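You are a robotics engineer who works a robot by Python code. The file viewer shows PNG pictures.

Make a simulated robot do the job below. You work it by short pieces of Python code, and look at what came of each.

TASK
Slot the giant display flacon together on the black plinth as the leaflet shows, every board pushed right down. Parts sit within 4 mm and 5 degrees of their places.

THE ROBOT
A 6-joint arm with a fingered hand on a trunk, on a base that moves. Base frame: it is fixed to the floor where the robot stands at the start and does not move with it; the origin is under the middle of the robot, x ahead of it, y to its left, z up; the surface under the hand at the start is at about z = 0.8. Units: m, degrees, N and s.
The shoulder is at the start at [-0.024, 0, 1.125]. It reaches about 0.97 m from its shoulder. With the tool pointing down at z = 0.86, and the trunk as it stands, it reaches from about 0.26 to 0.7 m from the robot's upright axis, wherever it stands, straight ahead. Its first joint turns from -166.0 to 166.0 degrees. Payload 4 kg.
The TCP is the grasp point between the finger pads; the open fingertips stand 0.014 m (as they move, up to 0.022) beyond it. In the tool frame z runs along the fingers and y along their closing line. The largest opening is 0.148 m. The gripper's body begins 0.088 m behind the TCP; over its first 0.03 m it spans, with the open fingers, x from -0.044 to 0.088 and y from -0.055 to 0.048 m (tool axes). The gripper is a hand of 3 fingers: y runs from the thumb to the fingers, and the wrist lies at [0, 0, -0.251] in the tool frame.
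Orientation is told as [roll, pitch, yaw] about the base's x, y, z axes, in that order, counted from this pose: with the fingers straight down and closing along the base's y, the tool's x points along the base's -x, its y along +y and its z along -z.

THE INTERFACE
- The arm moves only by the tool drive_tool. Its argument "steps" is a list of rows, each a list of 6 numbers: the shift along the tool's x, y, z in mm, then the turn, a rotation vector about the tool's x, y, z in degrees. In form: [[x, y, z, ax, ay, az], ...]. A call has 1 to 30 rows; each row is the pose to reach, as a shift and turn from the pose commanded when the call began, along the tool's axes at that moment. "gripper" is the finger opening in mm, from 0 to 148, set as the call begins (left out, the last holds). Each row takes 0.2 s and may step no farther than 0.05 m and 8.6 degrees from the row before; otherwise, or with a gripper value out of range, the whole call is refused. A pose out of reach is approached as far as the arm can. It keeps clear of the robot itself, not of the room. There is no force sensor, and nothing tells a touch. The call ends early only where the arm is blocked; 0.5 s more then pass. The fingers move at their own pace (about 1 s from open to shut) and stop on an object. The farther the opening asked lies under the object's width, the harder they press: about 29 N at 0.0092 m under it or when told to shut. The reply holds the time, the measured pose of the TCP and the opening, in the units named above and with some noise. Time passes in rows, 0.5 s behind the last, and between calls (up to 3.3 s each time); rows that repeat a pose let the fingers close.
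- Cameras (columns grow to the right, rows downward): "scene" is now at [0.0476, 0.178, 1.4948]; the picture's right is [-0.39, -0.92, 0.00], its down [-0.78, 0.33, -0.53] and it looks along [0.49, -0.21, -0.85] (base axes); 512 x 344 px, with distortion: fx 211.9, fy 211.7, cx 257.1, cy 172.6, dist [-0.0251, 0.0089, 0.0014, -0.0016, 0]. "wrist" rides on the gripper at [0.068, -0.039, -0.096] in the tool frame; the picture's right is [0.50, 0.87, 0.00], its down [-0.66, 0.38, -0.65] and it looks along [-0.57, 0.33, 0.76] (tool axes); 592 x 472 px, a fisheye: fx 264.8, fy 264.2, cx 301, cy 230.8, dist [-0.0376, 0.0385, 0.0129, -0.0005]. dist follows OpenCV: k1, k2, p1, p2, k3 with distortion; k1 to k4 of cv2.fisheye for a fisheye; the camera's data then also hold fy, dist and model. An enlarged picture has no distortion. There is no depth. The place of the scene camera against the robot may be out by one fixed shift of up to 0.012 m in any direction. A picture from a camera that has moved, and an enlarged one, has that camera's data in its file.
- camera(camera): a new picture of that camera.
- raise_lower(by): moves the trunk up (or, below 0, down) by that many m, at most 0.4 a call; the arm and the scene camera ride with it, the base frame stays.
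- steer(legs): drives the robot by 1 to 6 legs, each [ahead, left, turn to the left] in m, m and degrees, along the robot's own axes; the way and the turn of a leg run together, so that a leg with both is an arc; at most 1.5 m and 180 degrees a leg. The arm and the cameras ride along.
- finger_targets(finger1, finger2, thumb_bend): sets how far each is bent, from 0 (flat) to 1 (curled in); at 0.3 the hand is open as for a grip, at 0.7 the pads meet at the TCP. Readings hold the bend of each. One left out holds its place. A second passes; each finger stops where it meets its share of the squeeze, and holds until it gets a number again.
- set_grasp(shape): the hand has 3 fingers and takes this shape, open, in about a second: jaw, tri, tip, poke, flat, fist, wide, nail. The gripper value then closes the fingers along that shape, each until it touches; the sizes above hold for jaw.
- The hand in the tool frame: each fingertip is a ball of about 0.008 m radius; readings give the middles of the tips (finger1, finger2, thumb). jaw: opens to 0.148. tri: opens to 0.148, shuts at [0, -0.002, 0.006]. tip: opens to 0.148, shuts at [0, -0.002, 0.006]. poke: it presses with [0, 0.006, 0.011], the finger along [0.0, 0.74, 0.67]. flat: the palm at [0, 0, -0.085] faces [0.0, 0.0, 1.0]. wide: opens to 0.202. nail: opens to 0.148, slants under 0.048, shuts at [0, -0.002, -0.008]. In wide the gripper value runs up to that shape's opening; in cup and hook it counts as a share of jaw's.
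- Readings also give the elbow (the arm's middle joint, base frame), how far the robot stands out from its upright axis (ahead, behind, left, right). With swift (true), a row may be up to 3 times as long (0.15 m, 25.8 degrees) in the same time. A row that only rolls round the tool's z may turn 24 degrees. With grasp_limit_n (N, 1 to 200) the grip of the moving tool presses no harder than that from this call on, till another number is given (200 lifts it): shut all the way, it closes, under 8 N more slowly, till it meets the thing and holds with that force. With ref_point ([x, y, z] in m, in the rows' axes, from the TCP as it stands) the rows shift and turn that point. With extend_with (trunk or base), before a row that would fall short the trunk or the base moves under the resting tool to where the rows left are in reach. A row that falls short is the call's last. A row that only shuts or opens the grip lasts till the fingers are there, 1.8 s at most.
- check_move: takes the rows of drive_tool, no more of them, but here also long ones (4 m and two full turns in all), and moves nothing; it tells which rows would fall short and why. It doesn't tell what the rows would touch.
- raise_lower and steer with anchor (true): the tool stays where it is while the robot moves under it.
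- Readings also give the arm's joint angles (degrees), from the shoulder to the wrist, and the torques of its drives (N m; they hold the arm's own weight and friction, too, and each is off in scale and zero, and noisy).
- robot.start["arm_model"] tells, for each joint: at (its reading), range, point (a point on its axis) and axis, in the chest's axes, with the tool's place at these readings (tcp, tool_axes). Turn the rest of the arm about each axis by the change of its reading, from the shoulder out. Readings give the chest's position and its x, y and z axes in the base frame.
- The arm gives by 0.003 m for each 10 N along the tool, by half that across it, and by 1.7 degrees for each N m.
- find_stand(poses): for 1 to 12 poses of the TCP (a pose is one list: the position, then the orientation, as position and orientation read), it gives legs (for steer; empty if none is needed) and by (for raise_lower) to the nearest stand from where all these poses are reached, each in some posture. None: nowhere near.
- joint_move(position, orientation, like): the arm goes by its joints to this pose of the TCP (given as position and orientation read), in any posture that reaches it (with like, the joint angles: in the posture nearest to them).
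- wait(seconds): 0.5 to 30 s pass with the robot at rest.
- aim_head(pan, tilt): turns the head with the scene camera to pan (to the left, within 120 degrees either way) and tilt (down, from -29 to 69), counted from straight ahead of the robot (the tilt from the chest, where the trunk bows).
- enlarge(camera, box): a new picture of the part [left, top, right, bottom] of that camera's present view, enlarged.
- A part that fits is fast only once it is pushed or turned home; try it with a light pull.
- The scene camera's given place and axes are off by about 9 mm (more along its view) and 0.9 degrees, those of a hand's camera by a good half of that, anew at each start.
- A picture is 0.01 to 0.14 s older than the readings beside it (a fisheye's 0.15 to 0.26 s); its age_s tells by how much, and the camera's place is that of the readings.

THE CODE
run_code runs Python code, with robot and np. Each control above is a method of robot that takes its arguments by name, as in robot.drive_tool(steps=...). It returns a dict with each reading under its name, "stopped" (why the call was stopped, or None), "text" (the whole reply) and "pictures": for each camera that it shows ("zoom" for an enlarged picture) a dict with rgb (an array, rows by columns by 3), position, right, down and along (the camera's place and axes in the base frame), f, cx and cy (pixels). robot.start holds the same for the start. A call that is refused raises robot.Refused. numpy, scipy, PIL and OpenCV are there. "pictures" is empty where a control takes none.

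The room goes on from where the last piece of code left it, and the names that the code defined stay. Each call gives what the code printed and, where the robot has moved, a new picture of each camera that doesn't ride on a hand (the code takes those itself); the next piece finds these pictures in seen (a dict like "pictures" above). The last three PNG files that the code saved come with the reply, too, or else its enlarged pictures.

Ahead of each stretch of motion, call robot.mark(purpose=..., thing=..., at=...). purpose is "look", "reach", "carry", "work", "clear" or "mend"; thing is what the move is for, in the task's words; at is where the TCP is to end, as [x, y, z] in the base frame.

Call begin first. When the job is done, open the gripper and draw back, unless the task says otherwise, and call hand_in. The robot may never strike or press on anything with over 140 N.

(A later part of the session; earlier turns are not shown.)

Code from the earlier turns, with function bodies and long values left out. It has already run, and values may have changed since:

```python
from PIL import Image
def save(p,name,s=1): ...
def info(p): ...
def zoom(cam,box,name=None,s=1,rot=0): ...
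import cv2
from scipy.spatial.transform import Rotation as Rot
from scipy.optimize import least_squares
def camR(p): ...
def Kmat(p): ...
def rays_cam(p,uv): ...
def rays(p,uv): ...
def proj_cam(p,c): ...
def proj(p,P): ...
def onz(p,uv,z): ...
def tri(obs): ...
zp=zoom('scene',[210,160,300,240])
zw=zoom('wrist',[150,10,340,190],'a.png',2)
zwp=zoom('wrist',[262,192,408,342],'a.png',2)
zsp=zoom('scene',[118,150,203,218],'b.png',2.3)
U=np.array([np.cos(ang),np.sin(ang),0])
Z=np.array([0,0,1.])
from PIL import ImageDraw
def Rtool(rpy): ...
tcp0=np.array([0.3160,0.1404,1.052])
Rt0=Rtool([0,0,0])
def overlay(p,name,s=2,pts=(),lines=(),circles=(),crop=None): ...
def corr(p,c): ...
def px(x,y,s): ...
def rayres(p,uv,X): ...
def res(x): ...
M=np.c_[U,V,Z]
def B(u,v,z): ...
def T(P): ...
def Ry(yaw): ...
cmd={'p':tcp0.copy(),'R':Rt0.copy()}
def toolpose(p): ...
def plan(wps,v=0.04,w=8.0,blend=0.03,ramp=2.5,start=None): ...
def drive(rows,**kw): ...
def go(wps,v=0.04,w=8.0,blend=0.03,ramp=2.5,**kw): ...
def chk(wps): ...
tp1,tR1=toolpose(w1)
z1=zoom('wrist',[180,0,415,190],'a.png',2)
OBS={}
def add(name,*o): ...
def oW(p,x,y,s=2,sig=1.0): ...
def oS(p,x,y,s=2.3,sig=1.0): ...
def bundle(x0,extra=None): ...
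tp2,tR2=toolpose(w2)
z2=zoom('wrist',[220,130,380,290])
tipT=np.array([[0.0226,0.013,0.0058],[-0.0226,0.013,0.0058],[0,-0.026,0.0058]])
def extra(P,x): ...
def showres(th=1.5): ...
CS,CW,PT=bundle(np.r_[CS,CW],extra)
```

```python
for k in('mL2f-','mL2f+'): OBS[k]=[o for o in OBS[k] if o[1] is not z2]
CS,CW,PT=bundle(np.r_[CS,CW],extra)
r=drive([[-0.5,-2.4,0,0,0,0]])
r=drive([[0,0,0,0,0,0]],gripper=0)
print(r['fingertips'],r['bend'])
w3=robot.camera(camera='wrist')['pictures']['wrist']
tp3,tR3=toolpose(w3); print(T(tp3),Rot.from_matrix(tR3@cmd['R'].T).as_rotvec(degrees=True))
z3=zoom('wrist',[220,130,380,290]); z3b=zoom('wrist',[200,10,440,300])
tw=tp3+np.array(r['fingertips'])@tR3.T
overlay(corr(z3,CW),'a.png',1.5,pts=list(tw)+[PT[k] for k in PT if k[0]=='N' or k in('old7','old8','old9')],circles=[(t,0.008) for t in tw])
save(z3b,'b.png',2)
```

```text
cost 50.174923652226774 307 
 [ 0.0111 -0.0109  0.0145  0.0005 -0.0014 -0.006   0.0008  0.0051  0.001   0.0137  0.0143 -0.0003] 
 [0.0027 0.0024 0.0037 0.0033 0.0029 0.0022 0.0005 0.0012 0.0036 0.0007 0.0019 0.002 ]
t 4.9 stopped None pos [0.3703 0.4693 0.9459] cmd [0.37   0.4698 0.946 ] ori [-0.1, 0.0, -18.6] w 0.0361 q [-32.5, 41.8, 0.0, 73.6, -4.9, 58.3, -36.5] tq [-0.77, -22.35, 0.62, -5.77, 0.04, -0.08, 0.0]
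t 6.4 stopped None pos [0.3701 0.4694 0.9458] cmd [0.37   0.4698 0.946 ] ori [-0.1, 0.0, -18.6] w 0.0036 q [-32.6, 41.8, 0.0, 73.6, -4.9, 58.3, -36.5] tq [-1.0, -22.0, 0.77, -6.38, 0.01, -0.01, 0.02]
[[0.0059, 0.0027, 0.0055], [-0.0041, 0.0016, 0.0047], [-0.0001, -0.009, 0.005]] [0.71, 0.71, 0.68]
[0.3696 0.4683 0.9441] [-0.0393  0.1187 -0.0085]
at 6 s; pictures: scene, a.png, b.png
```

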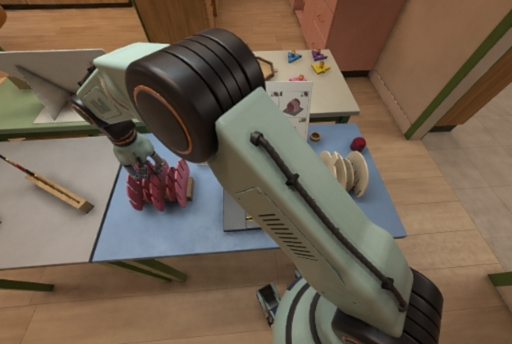

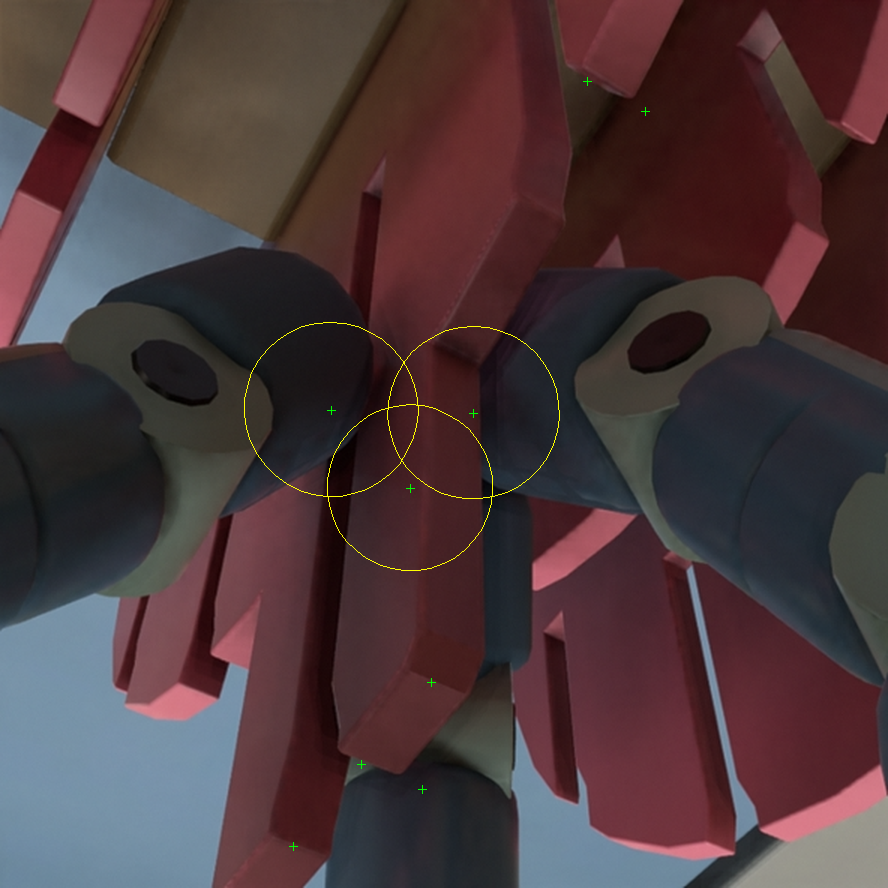

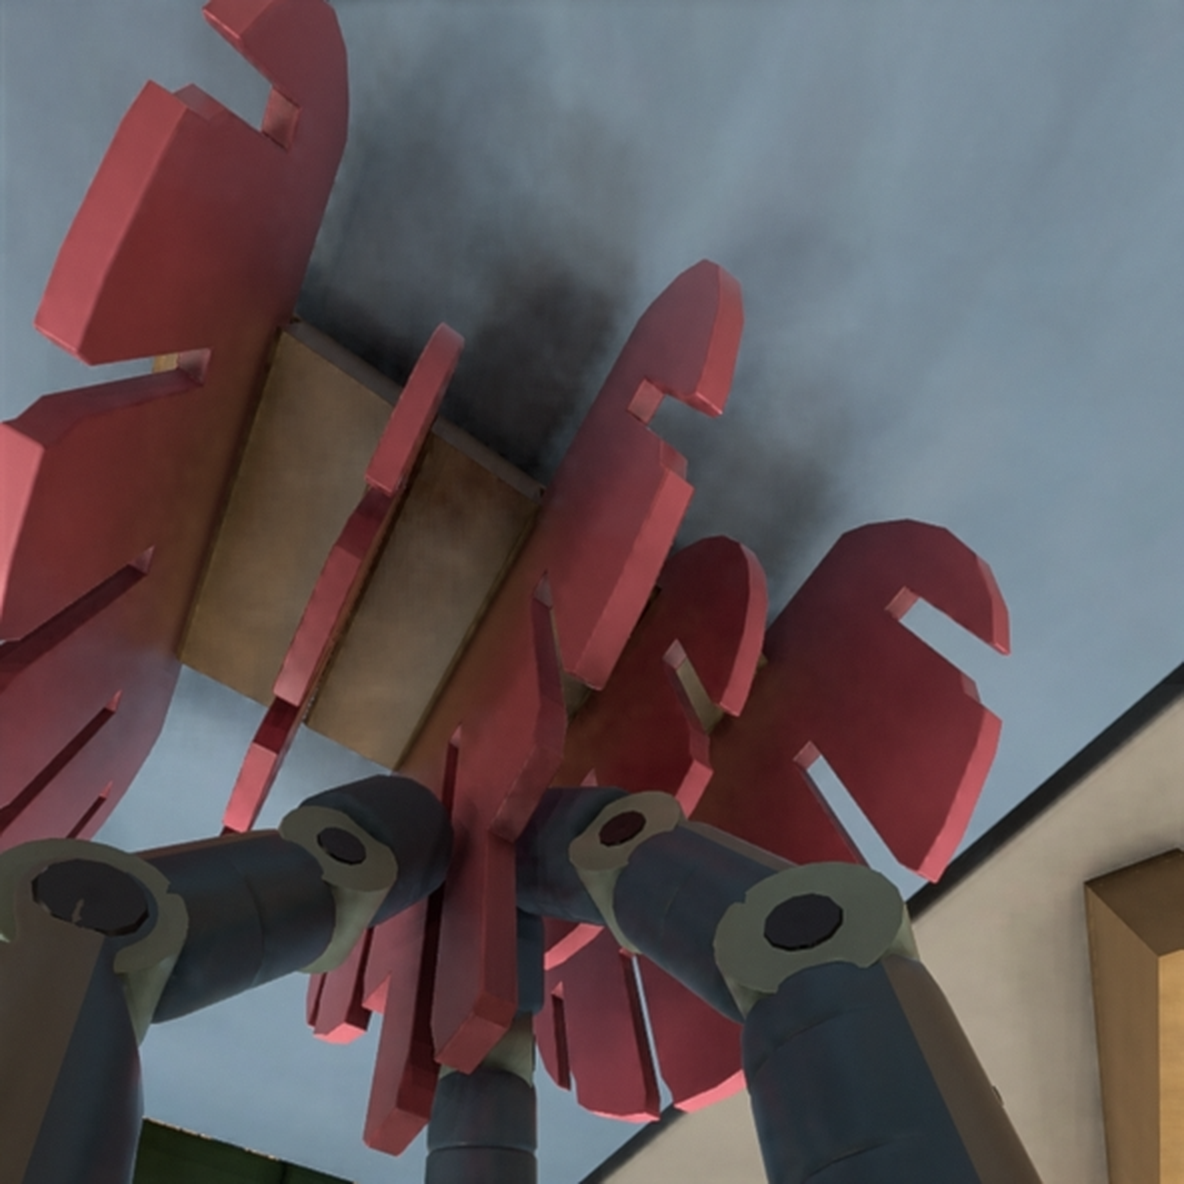

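```python
robot.mark(purpose='carry',thing='pink neck board',at=B(.3135,.164,.949).tolist())
c=T(cmd['p'])
r=go([(B(c[0],c[1],1.11),Ry(0)),(B(.335,.27,1.10),Ry(-62)),(B(.3135,.164,1.0),Ry(-89.6))],v=0.035,w=7,blend=0.03,ramp=4)
print(r['fingertips'],r['bend'])
def shot():
    w=robot.camera(camera='wrist')['pictures']['wrist']
    tp,tR=toolpose(w); print('camtool',T(tp),Rot.from_matrix(tR@cmd['R'].T).as_rotvec(degrees=True)); return w
w4=shot(); save(w4,'a.png',2)
zs4=zoom('scene',[210,135,300,235],'b.png',2.3)
```

```text
t 11.3 stopped None pos [0.3106 0.1632 1.0006] cmd [0.3135 0.164  1.    ] ori [-0.1, -0.2, -108.3] w 0.003 q [-9.0, 4.9, 0.0, 125.6, -1.9, 42.2, 28.6] tq [0.25, -11.04, 0.63, -5.23, -0.01, -0.13, 0.0]
[[0.0052, 0.0013, 0.0038], [-0.0052, 0.0025, 0.0053], [-0.0004, -0.0083, 0.0045]] [0.72, 0.71, 0.69]
camtool [0.3089 0.1645 1.0006] [0.03   0.2045 0.1347]
at 11 s; pictures: scene, a.png, b.png
```

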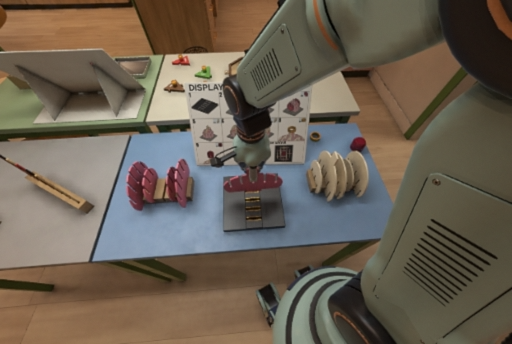

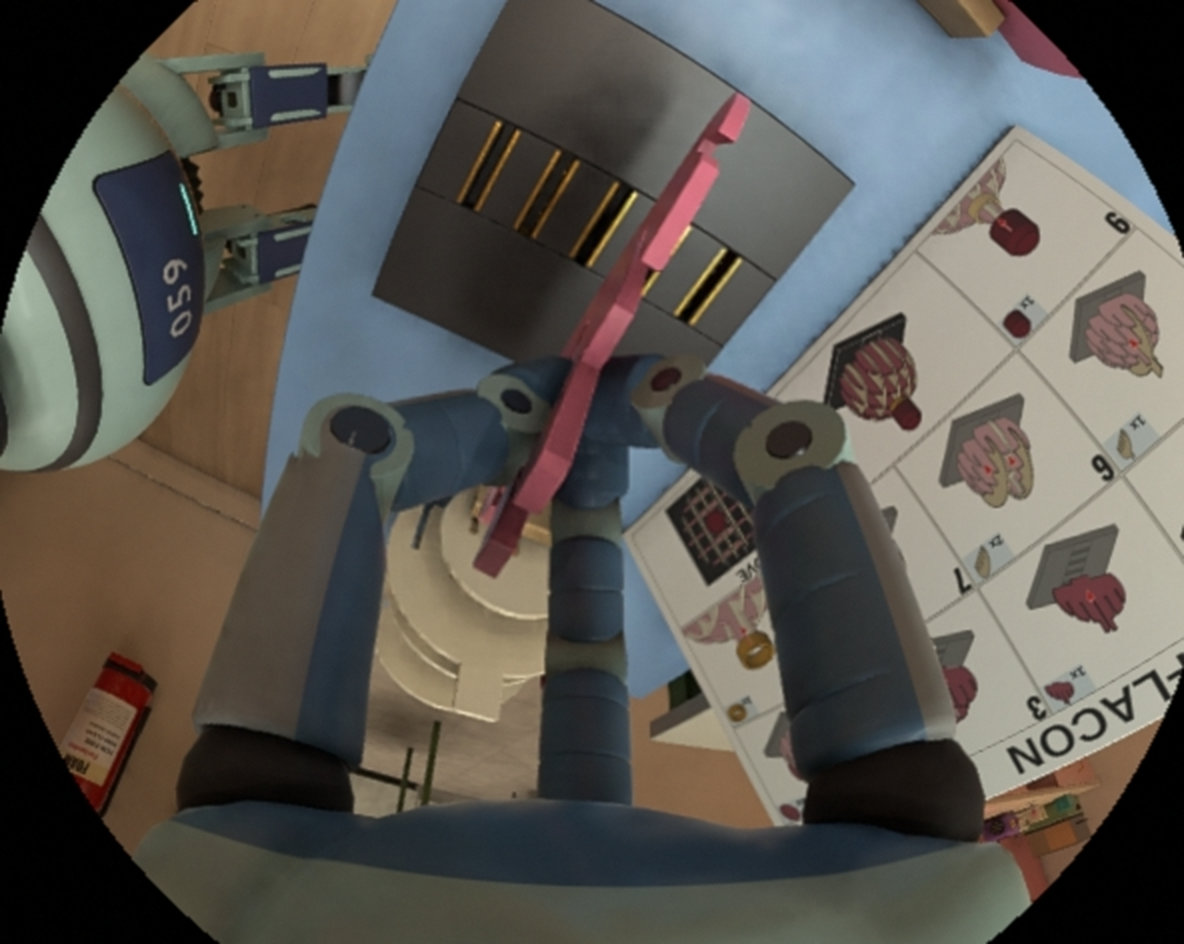

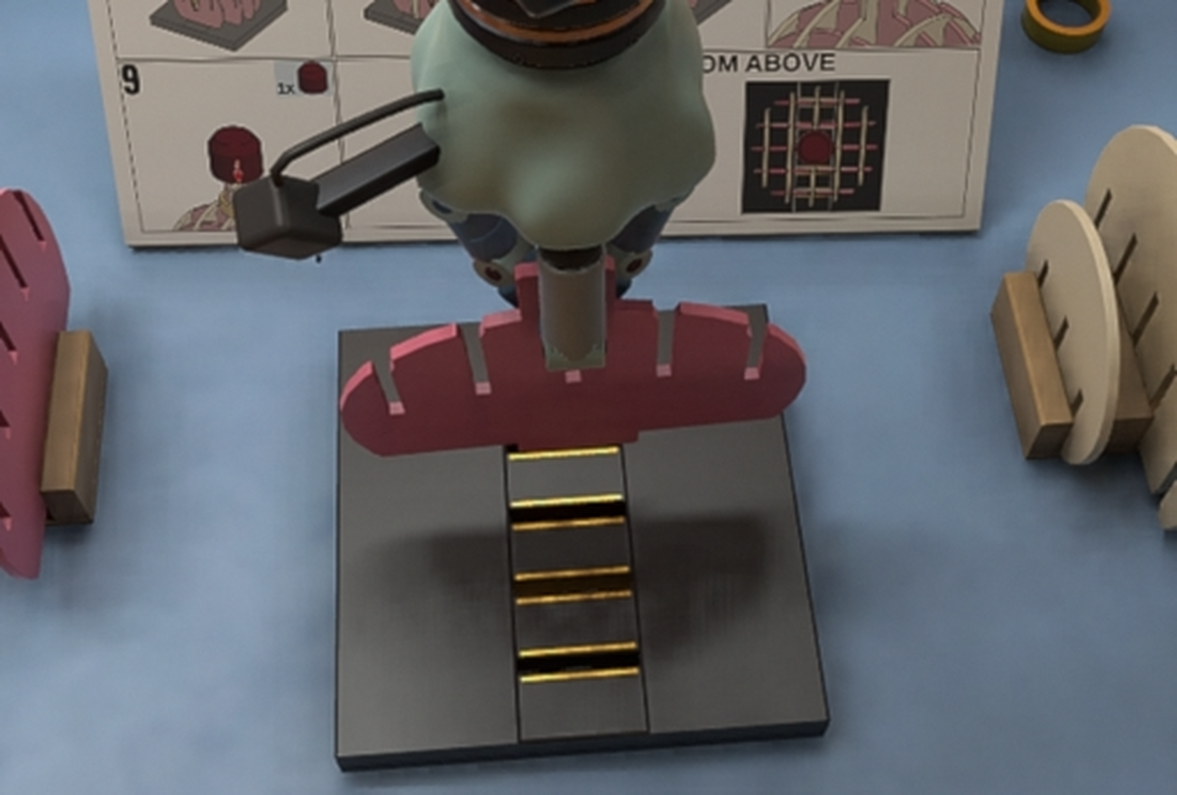

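```python
z4=zoom('wrist',[215,140,375,300],'a.png',1.5)
z4b=zoom('wrist',[205,30,395,200],'b.png',2)
```

```text
at 11 s; pictures: a.png, b.png
```

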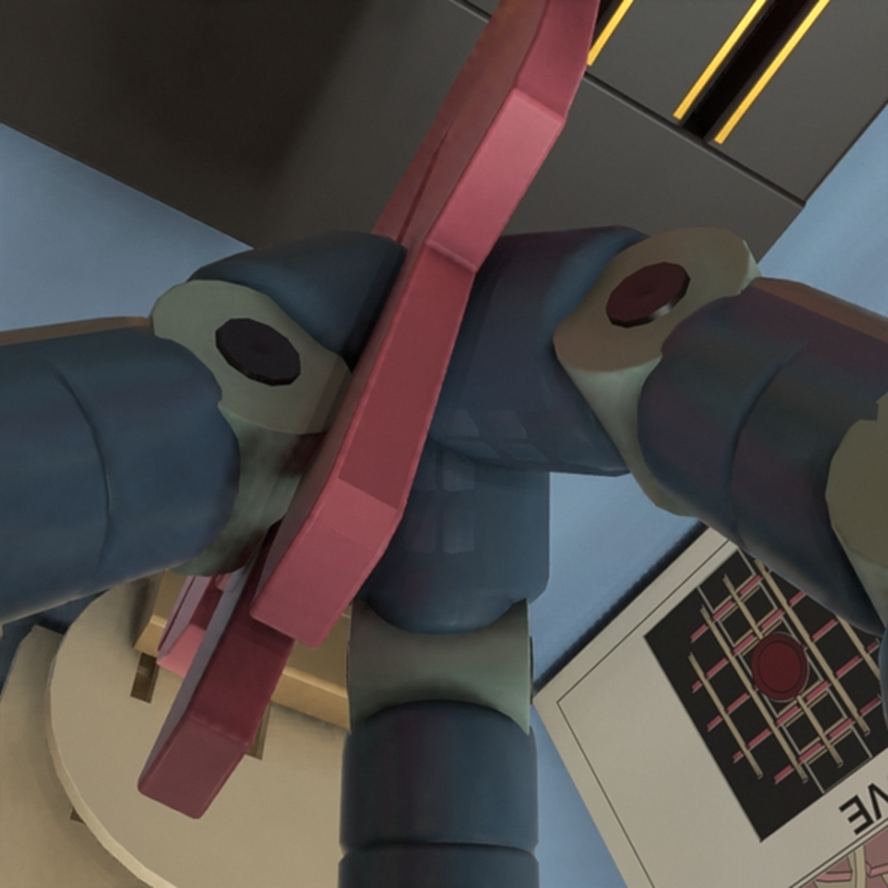

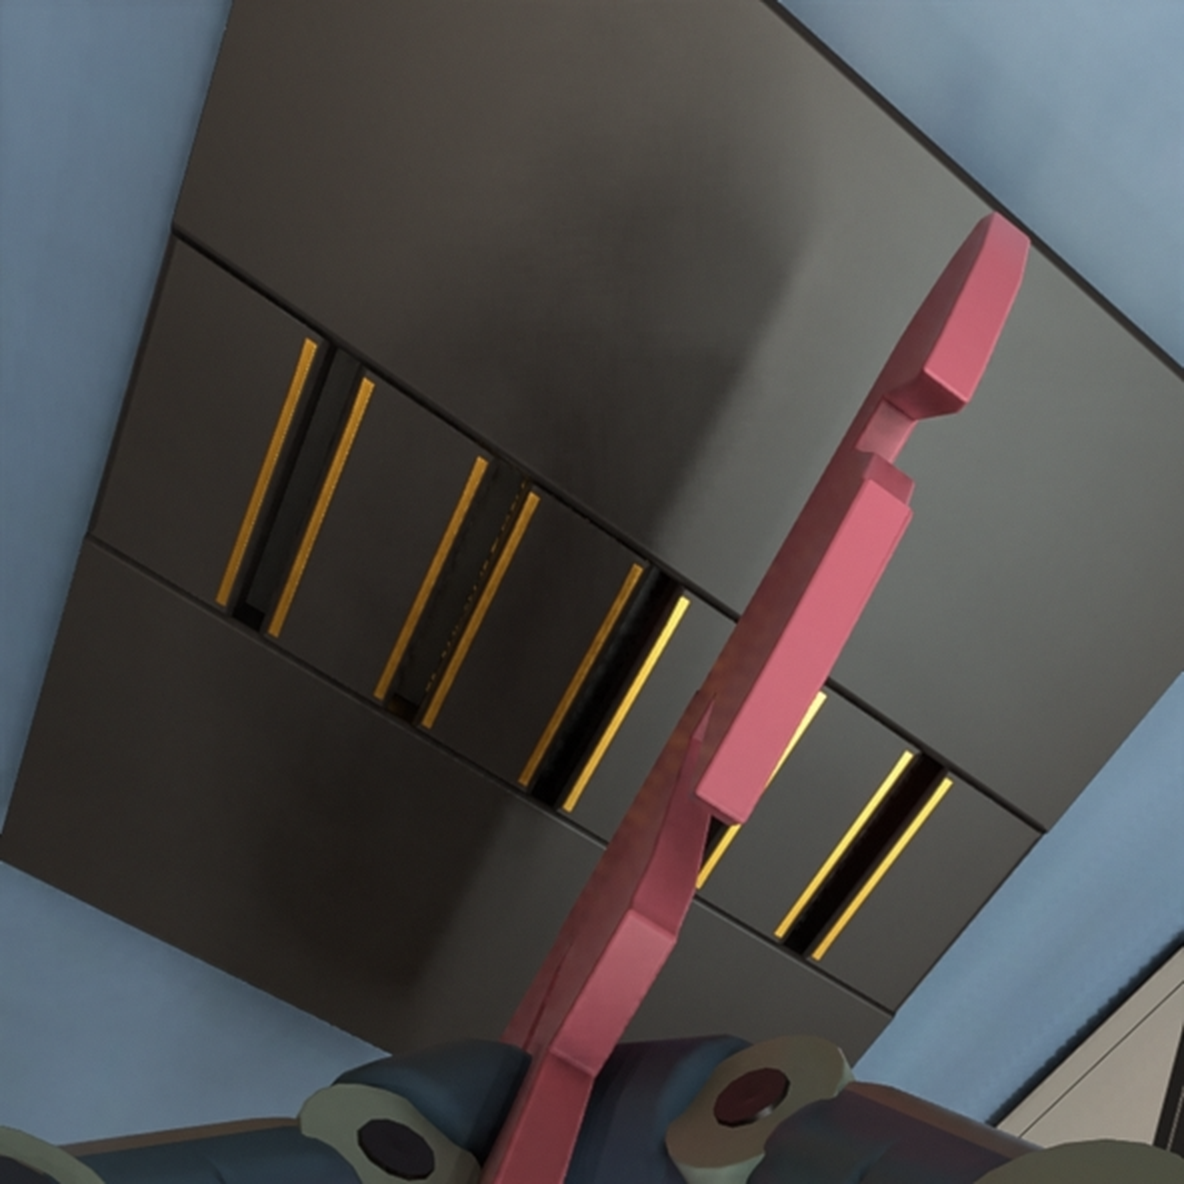

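```python
def ortho(p,O,ax,ay,xr,yr,res=0.0002,grid=0.01,name=None,lines=()):
    xs=np.arange(xr[0],xr[1],res); ys=np.arange(yr[1],yr[0],-res)
    X,Y=np.meshgrid(xs,ys); P=O+X[...,None]*ax+Y[...,None]*ay
    uv=proj(p,P.reshape(-1,3)).reshape(X.shape+(2,)).astype('float32')
    im=cv2.remap(p['rgb'].astype('uint8'),uv[...,0],uv[...,1],cv2.INTER_CUBIC)
    if name:
        I=Image.fromarray(im); d=ImageDraw.Draw(I)
        f=lambda x,y:((x-xr[0])/res,(yr[1]-y)/res)
        if grid:
            for x in np.arange(np.ceil(xr[0]/grid),xr[1]/grid)*grid:
                d.text((f(x,0)[0]+2,2),'%d'%round(x*1000),fill=(255,255,0))
                for y in np.arange(np.ceil(yr[0]/grid),yr[1]/grid)*grid:
                    a,b=f(x,y); d.line([a-2,b,a+2,b],fill=(255,255,0)); d.line([a,b-2,a,b+2],fill=(255,255,0))
            for y in np.arange(np.ceil(yr[0]/grid),yr[1]/grid)*grid: d.text((2,f(0,y)[1]+2),'%d'%round(y*1000),fill=(255,255,0))
        for L in lines: d.line([f(*q) for q in L],fill=(0,255,0))
        I.save(name)
    return im
print({k:T(PT[k]) for k in PT if k[:3] in('old','mR2','mR4','mR5')})
ortho(corr(zwp,CW),B(.3698,.3895,.822),U,Z,(-.1,.1),(-.02,.135),name='a.png');
ortho(corr(zwp,CW),B(.3698,.4612,.822),U,Z,(-.1,.1),(-.02,.175),name='b.png');
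```

```text
{'mR2f-': array([0.3315, 0.3902, 0.9347]), 'mR2f+': array([0.3313, 0.3945, 0.935 ]), 'mR4n-': array([0.3748, 0.3903, 0.9442]), 'mR4n+': array([0.3749, 0.3945, 0.9445]), 'mR4f-': array([0.3985, 0.3902, 0.9386]), 'mR5n-': array([0.4081, 0.3904, 0.9347]), 'mR5n+': array([0.4086, 0.395 , 0.9343]), 'mR2n-': array([0.3066, 0.39  , 0.9164]), 'old0': array([0.3014, 0.3907, 0.8649]), 'old1': array([0.3352, 0.3903, 0.8795]), 'old2': array([0.37  , 0.3911, 0.8815]), 'old3': array([0.4045, 0.3917, 0.8771]), 'old4': array([0.4384, 0.3921, 0.8626]), 'old5': array([0.3011, 0.4628, 0.8705]), 'old6': array([0.3355, 0.4632, 0.882 ]), 'old11': array([0.2964, 0.3908, 0.8221]), 'old12': array([0.2882, 0.4629, 0.8226]), 'old13': array([0.3288, 0.3747, 0.8383]), 'old14': array([0.4086, 0.3753, 0.8359]), 'old15': array([0.3297, 0.3758, 0.802 ])}
at 11 s; pictures: a.png, b.png
```

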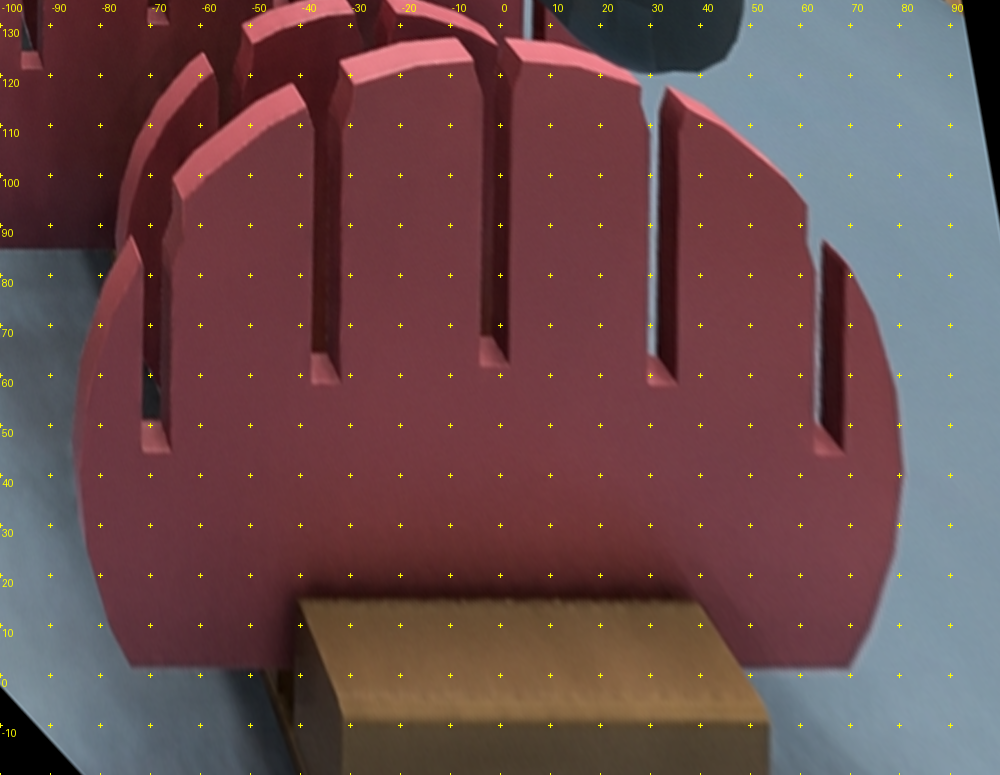

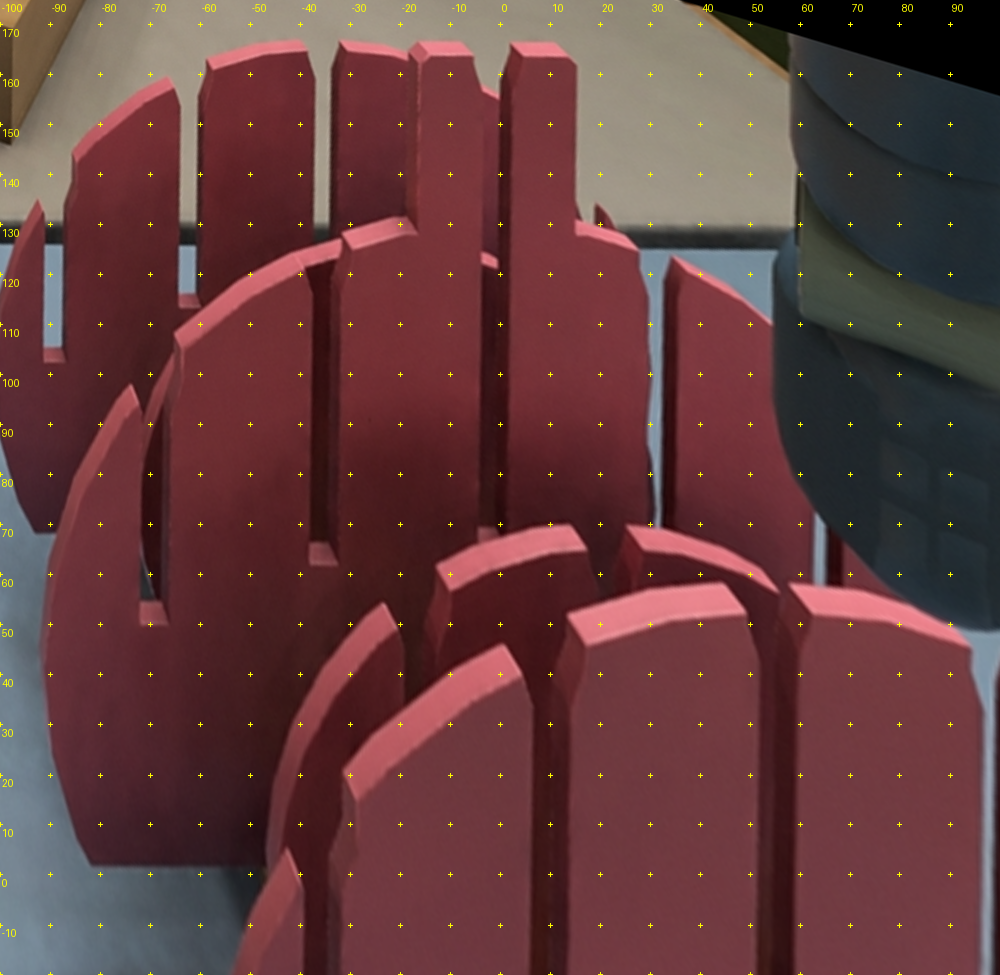

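```python
lib=r'''
import numpy as np, cv2
from scipy.ndimage import map_coordinates, gaussian_filter
from matplotlib.path import Path as _P
'''
from scipy.ndimage import map_coordinates, gaussian_filter
PAR={}
SH=['R','hc','p','t','sw','mw','md','nw','H','tw','td','cs','gap','tc']
for k,v in zip(SH,[89.5,39,34,4.8,5.8,10,6,16,162,24.5,16,64,0,0.5]): PAR[k]=np.array([v/1000])
def sh(P): return [P[k][0] for k in SH]
def arc(r,hc,a,b,n):
    t=np.linspace(a,b,n); return [(r*np.cos(x),hc+r*np.sin(x)) for x in t]
def outline(P,col,k):
    R,hc,p,t,sw,mw,md,nw,H,tw,td,cs,gap,tc=sh(P)
    r=np.sqrt(R*R-(k*p)**2); ns=2 if k<2 else 1
    top=lambda x:hc+np.sqrt(max(r*r-x*x,1e-9)); ac=lambda x:np.arccos(min(1,x/r))
    a0=-np.arcsin(hc/r); o=[]
    if col=='p':
        o=[(0,-td),(tw-tc,-td),(tw,-td+0.004),(tw,0)]; a=a0
        for j in range(ns,-1,-1):
            c=j*p; tj=top(c); zb=tj/2
            if j==0 and k==0:
                o+=arc(r,hc,a,ac(nw),3)+[(nw,H-0.002),(nw-0.002,H),(mw/2,H),(sw/2,H-md),(sw/2,cs),(0,cs)]; break
            x=c+mw/2
            for it in range(20): x=0.5*x+0.5*(c+sw/2+(mw-sw)/2*np.clip((top(x)-(tj-md))/md,0.01,1))
            o+=arc(r,hc,a,ac(x),9 if j==ns else 4)+[(c+sw/2,min(tj-md,top(x)-1e-4)),(c+sw/2,zb)]
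            if j==0: o+=[(0,zb)]; break
            o+=[(c-sw/2,zb),(c-sw/2,tj-md),(c-mw/2,tj)]; a=ac(c-mw/2)
    else:
        for j in range(ns+1):
            c=j*p; zb=top(c)/2+gap if (j or k) else cs+gap
            if j: o+=[(c-mw/2,0),(c-sw/2,md),(c-sw/2,zb)]
            else: o+=[(0,zb)]
            if j==2 and k==1: o+=[(c+sw/2,zb),(c+sw/2,md)]
            else: o+=[(c+sw/2,zb),(c+sw/2,md),(c+mw/2,0)]
        if k==0: o+=arc(r,hc,a0,ac(nw),14)+[(nw,H-0.002),(nw-0.002,H),(0,H)]
        else: o+=arc(r,hc,a0,np.pi/2,16)
    o=np.array(o); return np.vstack([o,(o[-2:0:-1]*[-1,1])])
def inpoly(o,q):
    a=o; b=np.roll(o,-1,0); x=q[:,0,None]; y=q[:,1,None]
    c=((a[:,1]>y)!=(b[:,1]>y))&(x<(b[:,0]-a[:,0])*(y-a[:,1])/(b[:,1]-a[:,1]+1e-15)+a[:,0]); return c.sum(1)%2==1
# a pose parameter is [u,v,z, rx,ry,rz(rad)] in table axes; board axes: x width, y normal, z up
def pose(x,yaw0=0): return M@x[:3], M@Rot.from_rotvec([0,0,np.radians(yaw0)]).as_matrix()@Rot.from_rotvec(x[3:6]).as_matrix()
class Board:
    def __init__(s,name,col,k,yaw0,x): s.name,s.col,s.k,s.yaw0=name,col,k,yaw0; PAR[name]=np.array(x,float)
    def pose(s,P): return pose(P[s.name],s.yaw0)
    def segs(s,P):
        o=outline(P,s.col,s.k); t=P['t'][0]/2; n=len(o); b=np.roll(o,-1,0)
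        f=lambda q,y:np.c_[q[:,0],np.full(n,y),q[:,1]]
        A=np.vstack([f(o,-t),f(o,t),f(o,-t)]); Bq=np.vstack([f(b,-t),f(b,t),f(o,t)])
        p,R=s.pose(P); return A@R.T+p,Bq@R.T+p
    def cand(s,P,cam):
        o=outline(P,s.col,s.k); t=P['t'][0]/2; p,R=s.pose(P); c=R.T@(cam-p); d=np.roll(o,-1,0)-o
        nrm=np.c_[d[:,1],-d[:,0]]; nrm/=np.linalg.norm(nrm,axis=1)[:,None]+1e-12
        side=((c[[0,2]]-o)*nrm).sum(1)>0; sharp=(nrm*np.roll(nrm,1,0)).sum(1)<0.75
        return np.r_[side|(c[1]<-t),side|(c[1]>t),sharp&(side|np.roll(side,1))]
    def hides(s,P,cam,X):
        o=outline(P,s.col,s.k); t=P['t'][0]/2; p,R=s.pose(P); c=R.T@(cam-p); Xl=(X-p)@R; d=Xl-c; L=np.linalg.norm(d,axis=1); h=np.zeros(len(X),bool)
        for y in np.linspace(-t,t,5)*0.96:
            lam=(y-c[1])/(d[:,1]+1e-12); q=c+d*lam[:,None]; m=(lam>0)&(lam*L<L-0.0012)&~h
            if m.any(): h[m]|=inpoly(o,q[m][:,[0,2]])
        return h
for k,v in dict(pL=200,g0=3.8,g1=5.8,gh=25,ph=24).items(): PAR[k]=np.array([v/1000])
class Plinth:
    def __init__(s): s.name='plinth'; PAR['plinth']=np.array([.3095,.164,.8253,0.007])
    def pose(s,P): x=P['plinth']; return pose(np.r_[x[:3],0,0,x[3]])
    def segs(s,P):
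        L=P['pL'][0]/2; g0,g1,gh,pp,ph=[P[k][0] for k in('g0','g1','gh','p','ph')]; E=[]
        def rect(a,b,c,d):
            q=[(a,c,0),(b,c,0),(b,d,0),(a,d,0)]
            for i in range(4): E.append((q[i],q[(i+1)%4]))
        rect(-L,L,-L,L)
        for j in range(-2,3): rect(j*pp+g0,j*pp+g1,-gh,gh); rect(j*pp-g1,j*pp-g0,-gh,gh)
        E=np.array(E,float); p,R=s.pose(P); return E[:,0]@R.T+p,E[:,1]@R.T+p
    def cand(s,P,cam): return np.ones(44,bool)
    def hides(s,P,cam,X):
        p,R=s.pose(P); c=R.T@(cam-p); Xl=(X-p)@R; lam=(0-c[2])/(Xl[:,2]-c[2]); q=c+(Xl-c)*lam[:,None]
        return (Xl[:,2]<-0.001)&(abs(q[:,:2]).max(1)<0.1)
class Box:   # occluder only
    def __init__(s,lo,hi): s.lo,s.hi=np.array(lo),np.array(hi); s.name=None
    def hides(s,P,cam,X):
        c=T(cam); d=T(X)-c; t0=(s.lo-c)/d; t1=(s.hi-c)/d; a=np.minimum(t0,t1).max(1); b=np.maximum(t0,t1).min(1); return (a<b)&(a<1)&(b>0)
class Hand:
    def __init__(s,tp,tR,r=0.012):
        s.name=None; C=[]
        for a in (30,150,270):
            e=np.array([np.cos(np.radians(a)),np.sin(np.radians(a)),0]); k=[(r+0.002,0.005),(r+0.012,-0.007),(0.045+0.33*r,-0.042),(0.04,-0.09)]
            q=np.array([e*x+[0,0,z] for x,z in k])
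            for i in range(3): C+=[(x,0.012) for x in np.linspace(q[i],q[i+1],7)]
        s.fing=list(C); C+=[(np.array([0,0,-0.135]),0.055),(np.array([0,0,-0.2]),0.045),(np.array([0,0,-0.26]),0.06),(np.array([0.072,-0.042,-0.104]),0.02),(np.array([0.05,-0.03,-0.115]),0.015)]
        s.C=np.array([tp+tR@c for c,_ in C]); s.r=np.array([x for _,x in C])
    def hides(s,P,cam,X):
        C,r=s.C,s.r
        if np.linalg.norm(C-cam,axis=1).min()<0.03: C,r=C[:len(s.fing)],r[:len(s.fing)]
        d=X-cam; L=np.linalg.norm(d,axis=1); d=d/L[:,None]; t=np.clip(d@(C-cam).T,0,L[:,None]); 
        return (np.linalg.norm(cam+d[:,None]*t[...,None]-C,axis=2)<r).any(1)
PAR['CS']=CS.copy(); PAR['CW']=CW.copy()
class View:
    def __init__(s,p,kind,st,bodies,occ=()):
        s.p,s.kind,s.st,s.bodies,s.occ=p,kind,st,list(bodies),list(occ)
        if st and st not in PAR: PAR[st]=np.zeros(6)
        s.im=[gaussian_filter(np.sqrt(p['rgb'][...,i].astype(float)+4)*16,0.7) for i in range(3)]
    def cam(s,P):
        c=corr(s.p,P['CS' if s.kind=='s' else 'CW'])
        if s.st:
            x=P[s.st]; dR=Rot.from_rotvec(M@x[3:]).as_matrix(); c['position']=c['position']+M@x[:3]
            for k in('right','down','along'): c[k]=dR@c[k]
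        return c
    def sample(s,P,step=7):
        c=s.cam(P); out=[]; h,w=s.im[0].shape
        for b in s.bodies:
            A,Bq=b.segs(P); ok=b.cand(P,c['position']); Rc=camR(c)
            ok=ok&(((A-c['position'])@Rc[:,2]>0.02)|((Bq-c['position'])@Rc[:,2]>0.02))
            L=np.minimum(np.linalg.norm(proj(c,A)-proj(c,Bq),axis=1),2000); I=[];TT=[]
            for i in np.where(ok&(L>3))[0]:
                n=max(1,int(L[i]/step)); I+=[i]*n; TT+=list((np.arange(n)+0.5)/n)
            I=np.array(I,int); TT=np.array(TT)
            if len(I)==0: continue
            X=A[I]+(Bq-A)[I]*TT[:,None]; uv=proj(c,X); m=(uv[:,0]>6)&(uv[:,0]<w-7)&(uv[:,1]>6)&(uv[:,1]<h-7)&((X-c['position'])@Rc[:,2]>0.02)
            I,TT,X,uv=I[m],TT[m],X[m],uv[m]
            if len(I)==0: continue
            m=np.ones(len(I),bool)
            for o in s.bodies+s.occ: m&=~o.hides(P,c['position'],X)
            I,TT,X,uv=I[m],TT[m],X[m],uv[m]
            if len(I)==0: continue
            tg=proj(c,X+(Bq-A)[I]*1e-3)-uv; n=np.c_[-tg[:,1],tg[:,0]]; n/=np.linalg.norm(n,axis=1)[:,None]
            out.append([b,I,TT,uv,n])
        return out
    def match(s,P,k,thr=2.0):
        out=[]; d=np.arange(-k-1,k+1.01,0.5)
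        for b,I,TT,uv,n in s.sample(P):
            tg=np.c_[n[:,1],-n[:,0]]; prof=0
            for a in(-1.5,0,1.5):
                q=uv[:,None]+n[:,None]*d[None,:,None]+a*tg[:,None]
                prof=prof+np.array([map_coordinates(im,[q[...,1],q[...,0]],order=1,mode='nearest') for im in s.im])/3
            g=np.linalg.norm(prof[...,2:]-prof[...,:-2],axis=0); dd=d[1:-1]
            pk=(g[:,1:-1]>=g[:,:-2])&(g[:,1:-1]>g[:,2:])&(g[:,1:-1]>thr)
            sc=np.where(pk,np.sqrt(g[:,1:-1])*np.exp(-0.5*(dd[1:-1]/(0.6*k))**2),0); j=sc.argmax(1)+1; ok=sc.max(1)>0; r_=np.arange(len(j))
            a,m_,c_=g[r_,j-1],g[r_,j],g[r_,j+1]; off=dd[j]+0.5*np.clip(0.5*(a-c_)/(a-2*m_+c_-1e-9),-1,1)
            out.append([b,I[ok],TT[ok],(uv+n*off[:,None])[ok],n[ok],np.minimum(1,m_[ok]/8)])
        return out
    def draw(s,name,sc=2,crop=None):
        im=Image.fromarray(s.p['rgb'].astype('uint8')); im=im.resize((int(im.width*sc),int(im.height*sc)),Image.LANCZOS); d=ImageDraw.Draw(im)
        for b,I,TT,uv,n in s.sample(PAR,step=3):
            for x,y in (uv+0.5)*sc: d.rectangle([x-0.6,y-0.6,x+0.6,y+0.6],fill=(0,255,0))
        if crop: im=im.crop(crop)
        im.save(name)
def efit(views,free,ks=(6,4,3,2),pts=(),extra=None,quiet=False):
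    # free: {name:(mean or None, sigma)}
    names=list(free); sz=[len(PAR[n]) for n in names]; mean=np.concatenate([PAR[n] if free[n][0] is None else np.ones(k)*free[n][0] for n,k in zip(names,sz)])
    sig=np.concatenate([np.ones(k)*free[n][1] for n,k in zip(names,sz)])
    def getP(y):
        x=mean+y*sig; P=dict(PAR); i=0
        for n,k in zip(names,sz): P[n]=x[i:i+k]; i+=k
        return P
    for k in ks:
        Ms=[v.match(PAR,k) if k else [] for v in views]
        def f(y,split=False):
            P=getP(y); r=[]; cache={}
            for v,m in zip(views,Ms):
                if not m: continue
                c=v.cam(P)
                for b,I,TT,uv,n,w in m:
                    if id(b) not in cache: cache[id(b)]=b.segs(P)
                    A,Bq=cache[id(b)]; e=((proj(c,A[I]+(Bq-A)[I]*TT[:,None])-uv)*n).sum(1)
                    if split: r.append((v.st or v.kind,b.name,len(e),round(float(np.median(abs(e))),2) if len(e) else 0)); continue
                    cc=max(0.7,k/4); r.append(w*np.sign(e)*cc*np.sqrt(np.log1p((e/cc)**2))/1.5)
            if split: return r
            for v,b,xl,uv in pts:
                p,R=b.pose(P); r.append((proj(v.cam(P),p+R@np.array(xl))[0]-uv)/2)
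            if extra: r.append(np.array(extra(P)))
            return np.concatenate(r+[y])
        y0=(np.concatenate([PAR[n] for n in names])-mean)/sig
        s=least_squares(f,y0,method='trf',max_nfev=8 if k else 40,diff_step=None,x_scale='jac'); PAR.update(getP(s.x))
    sd=np.sqrt(np.diag(np.linalg.inv(s.jac.T@s.jac)))*sig
    if not quiet:
        print(f(s.x,True)); i=0
        for n,k in zip(names,sz):
            sc=np.r_[[1000]*3,[57.296]*3][:k]; print(n,np.round(PAR[n]*sc,2),'+-',np.round(sd[i:i+k]*sc,2)); i+=k
plinth=Plinth()
rackP=Box([.329,.374,.80],[.409,.556,.8375])
pk=[Board('pmR','p',1,0,[.3695,.3922,.8225,0,0,0]),Board('psR','p',2,0,[.3695,.4283,.8225,0,0,0]),Board('pN','p',0,0,[.3695,.464,.8225,0,0,0]),Board('psL','p',2,0,[.3695,.500,.8225,0,0,0]),Board('pmL','p',1,0,[.369,.536,.8225,0,0,0])]
v_zwp=View(zwp,'w','st0',pk,[rackP,Hand(tcp0,Rt0,0.082)]); v_zw=View(zw,'w','st0',[plinth],[Hand(tcp0,Rt0,0.082)])
v_z1=View(z1,'w','st1',pk,[rackP,Hand(tp1,tR1,0.022)]); v_z2=View(z2,'w','st2',pk,[rackP,Hand(tp2,tR2,0.026)])
v_zsp=View(zsp,'s',None,pk,[rackP]); v_zp=View(zp,'s',None,[plinth],[Hand(tcp0,Rt0,0.082)])
v_zwp.draw('a.png',1.6); v_z1.draw('b.png',1.6); v_zw.draw('c.png',1.6)
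```

```text
at 11 s; pictures: a.png, b.png, c.png
```

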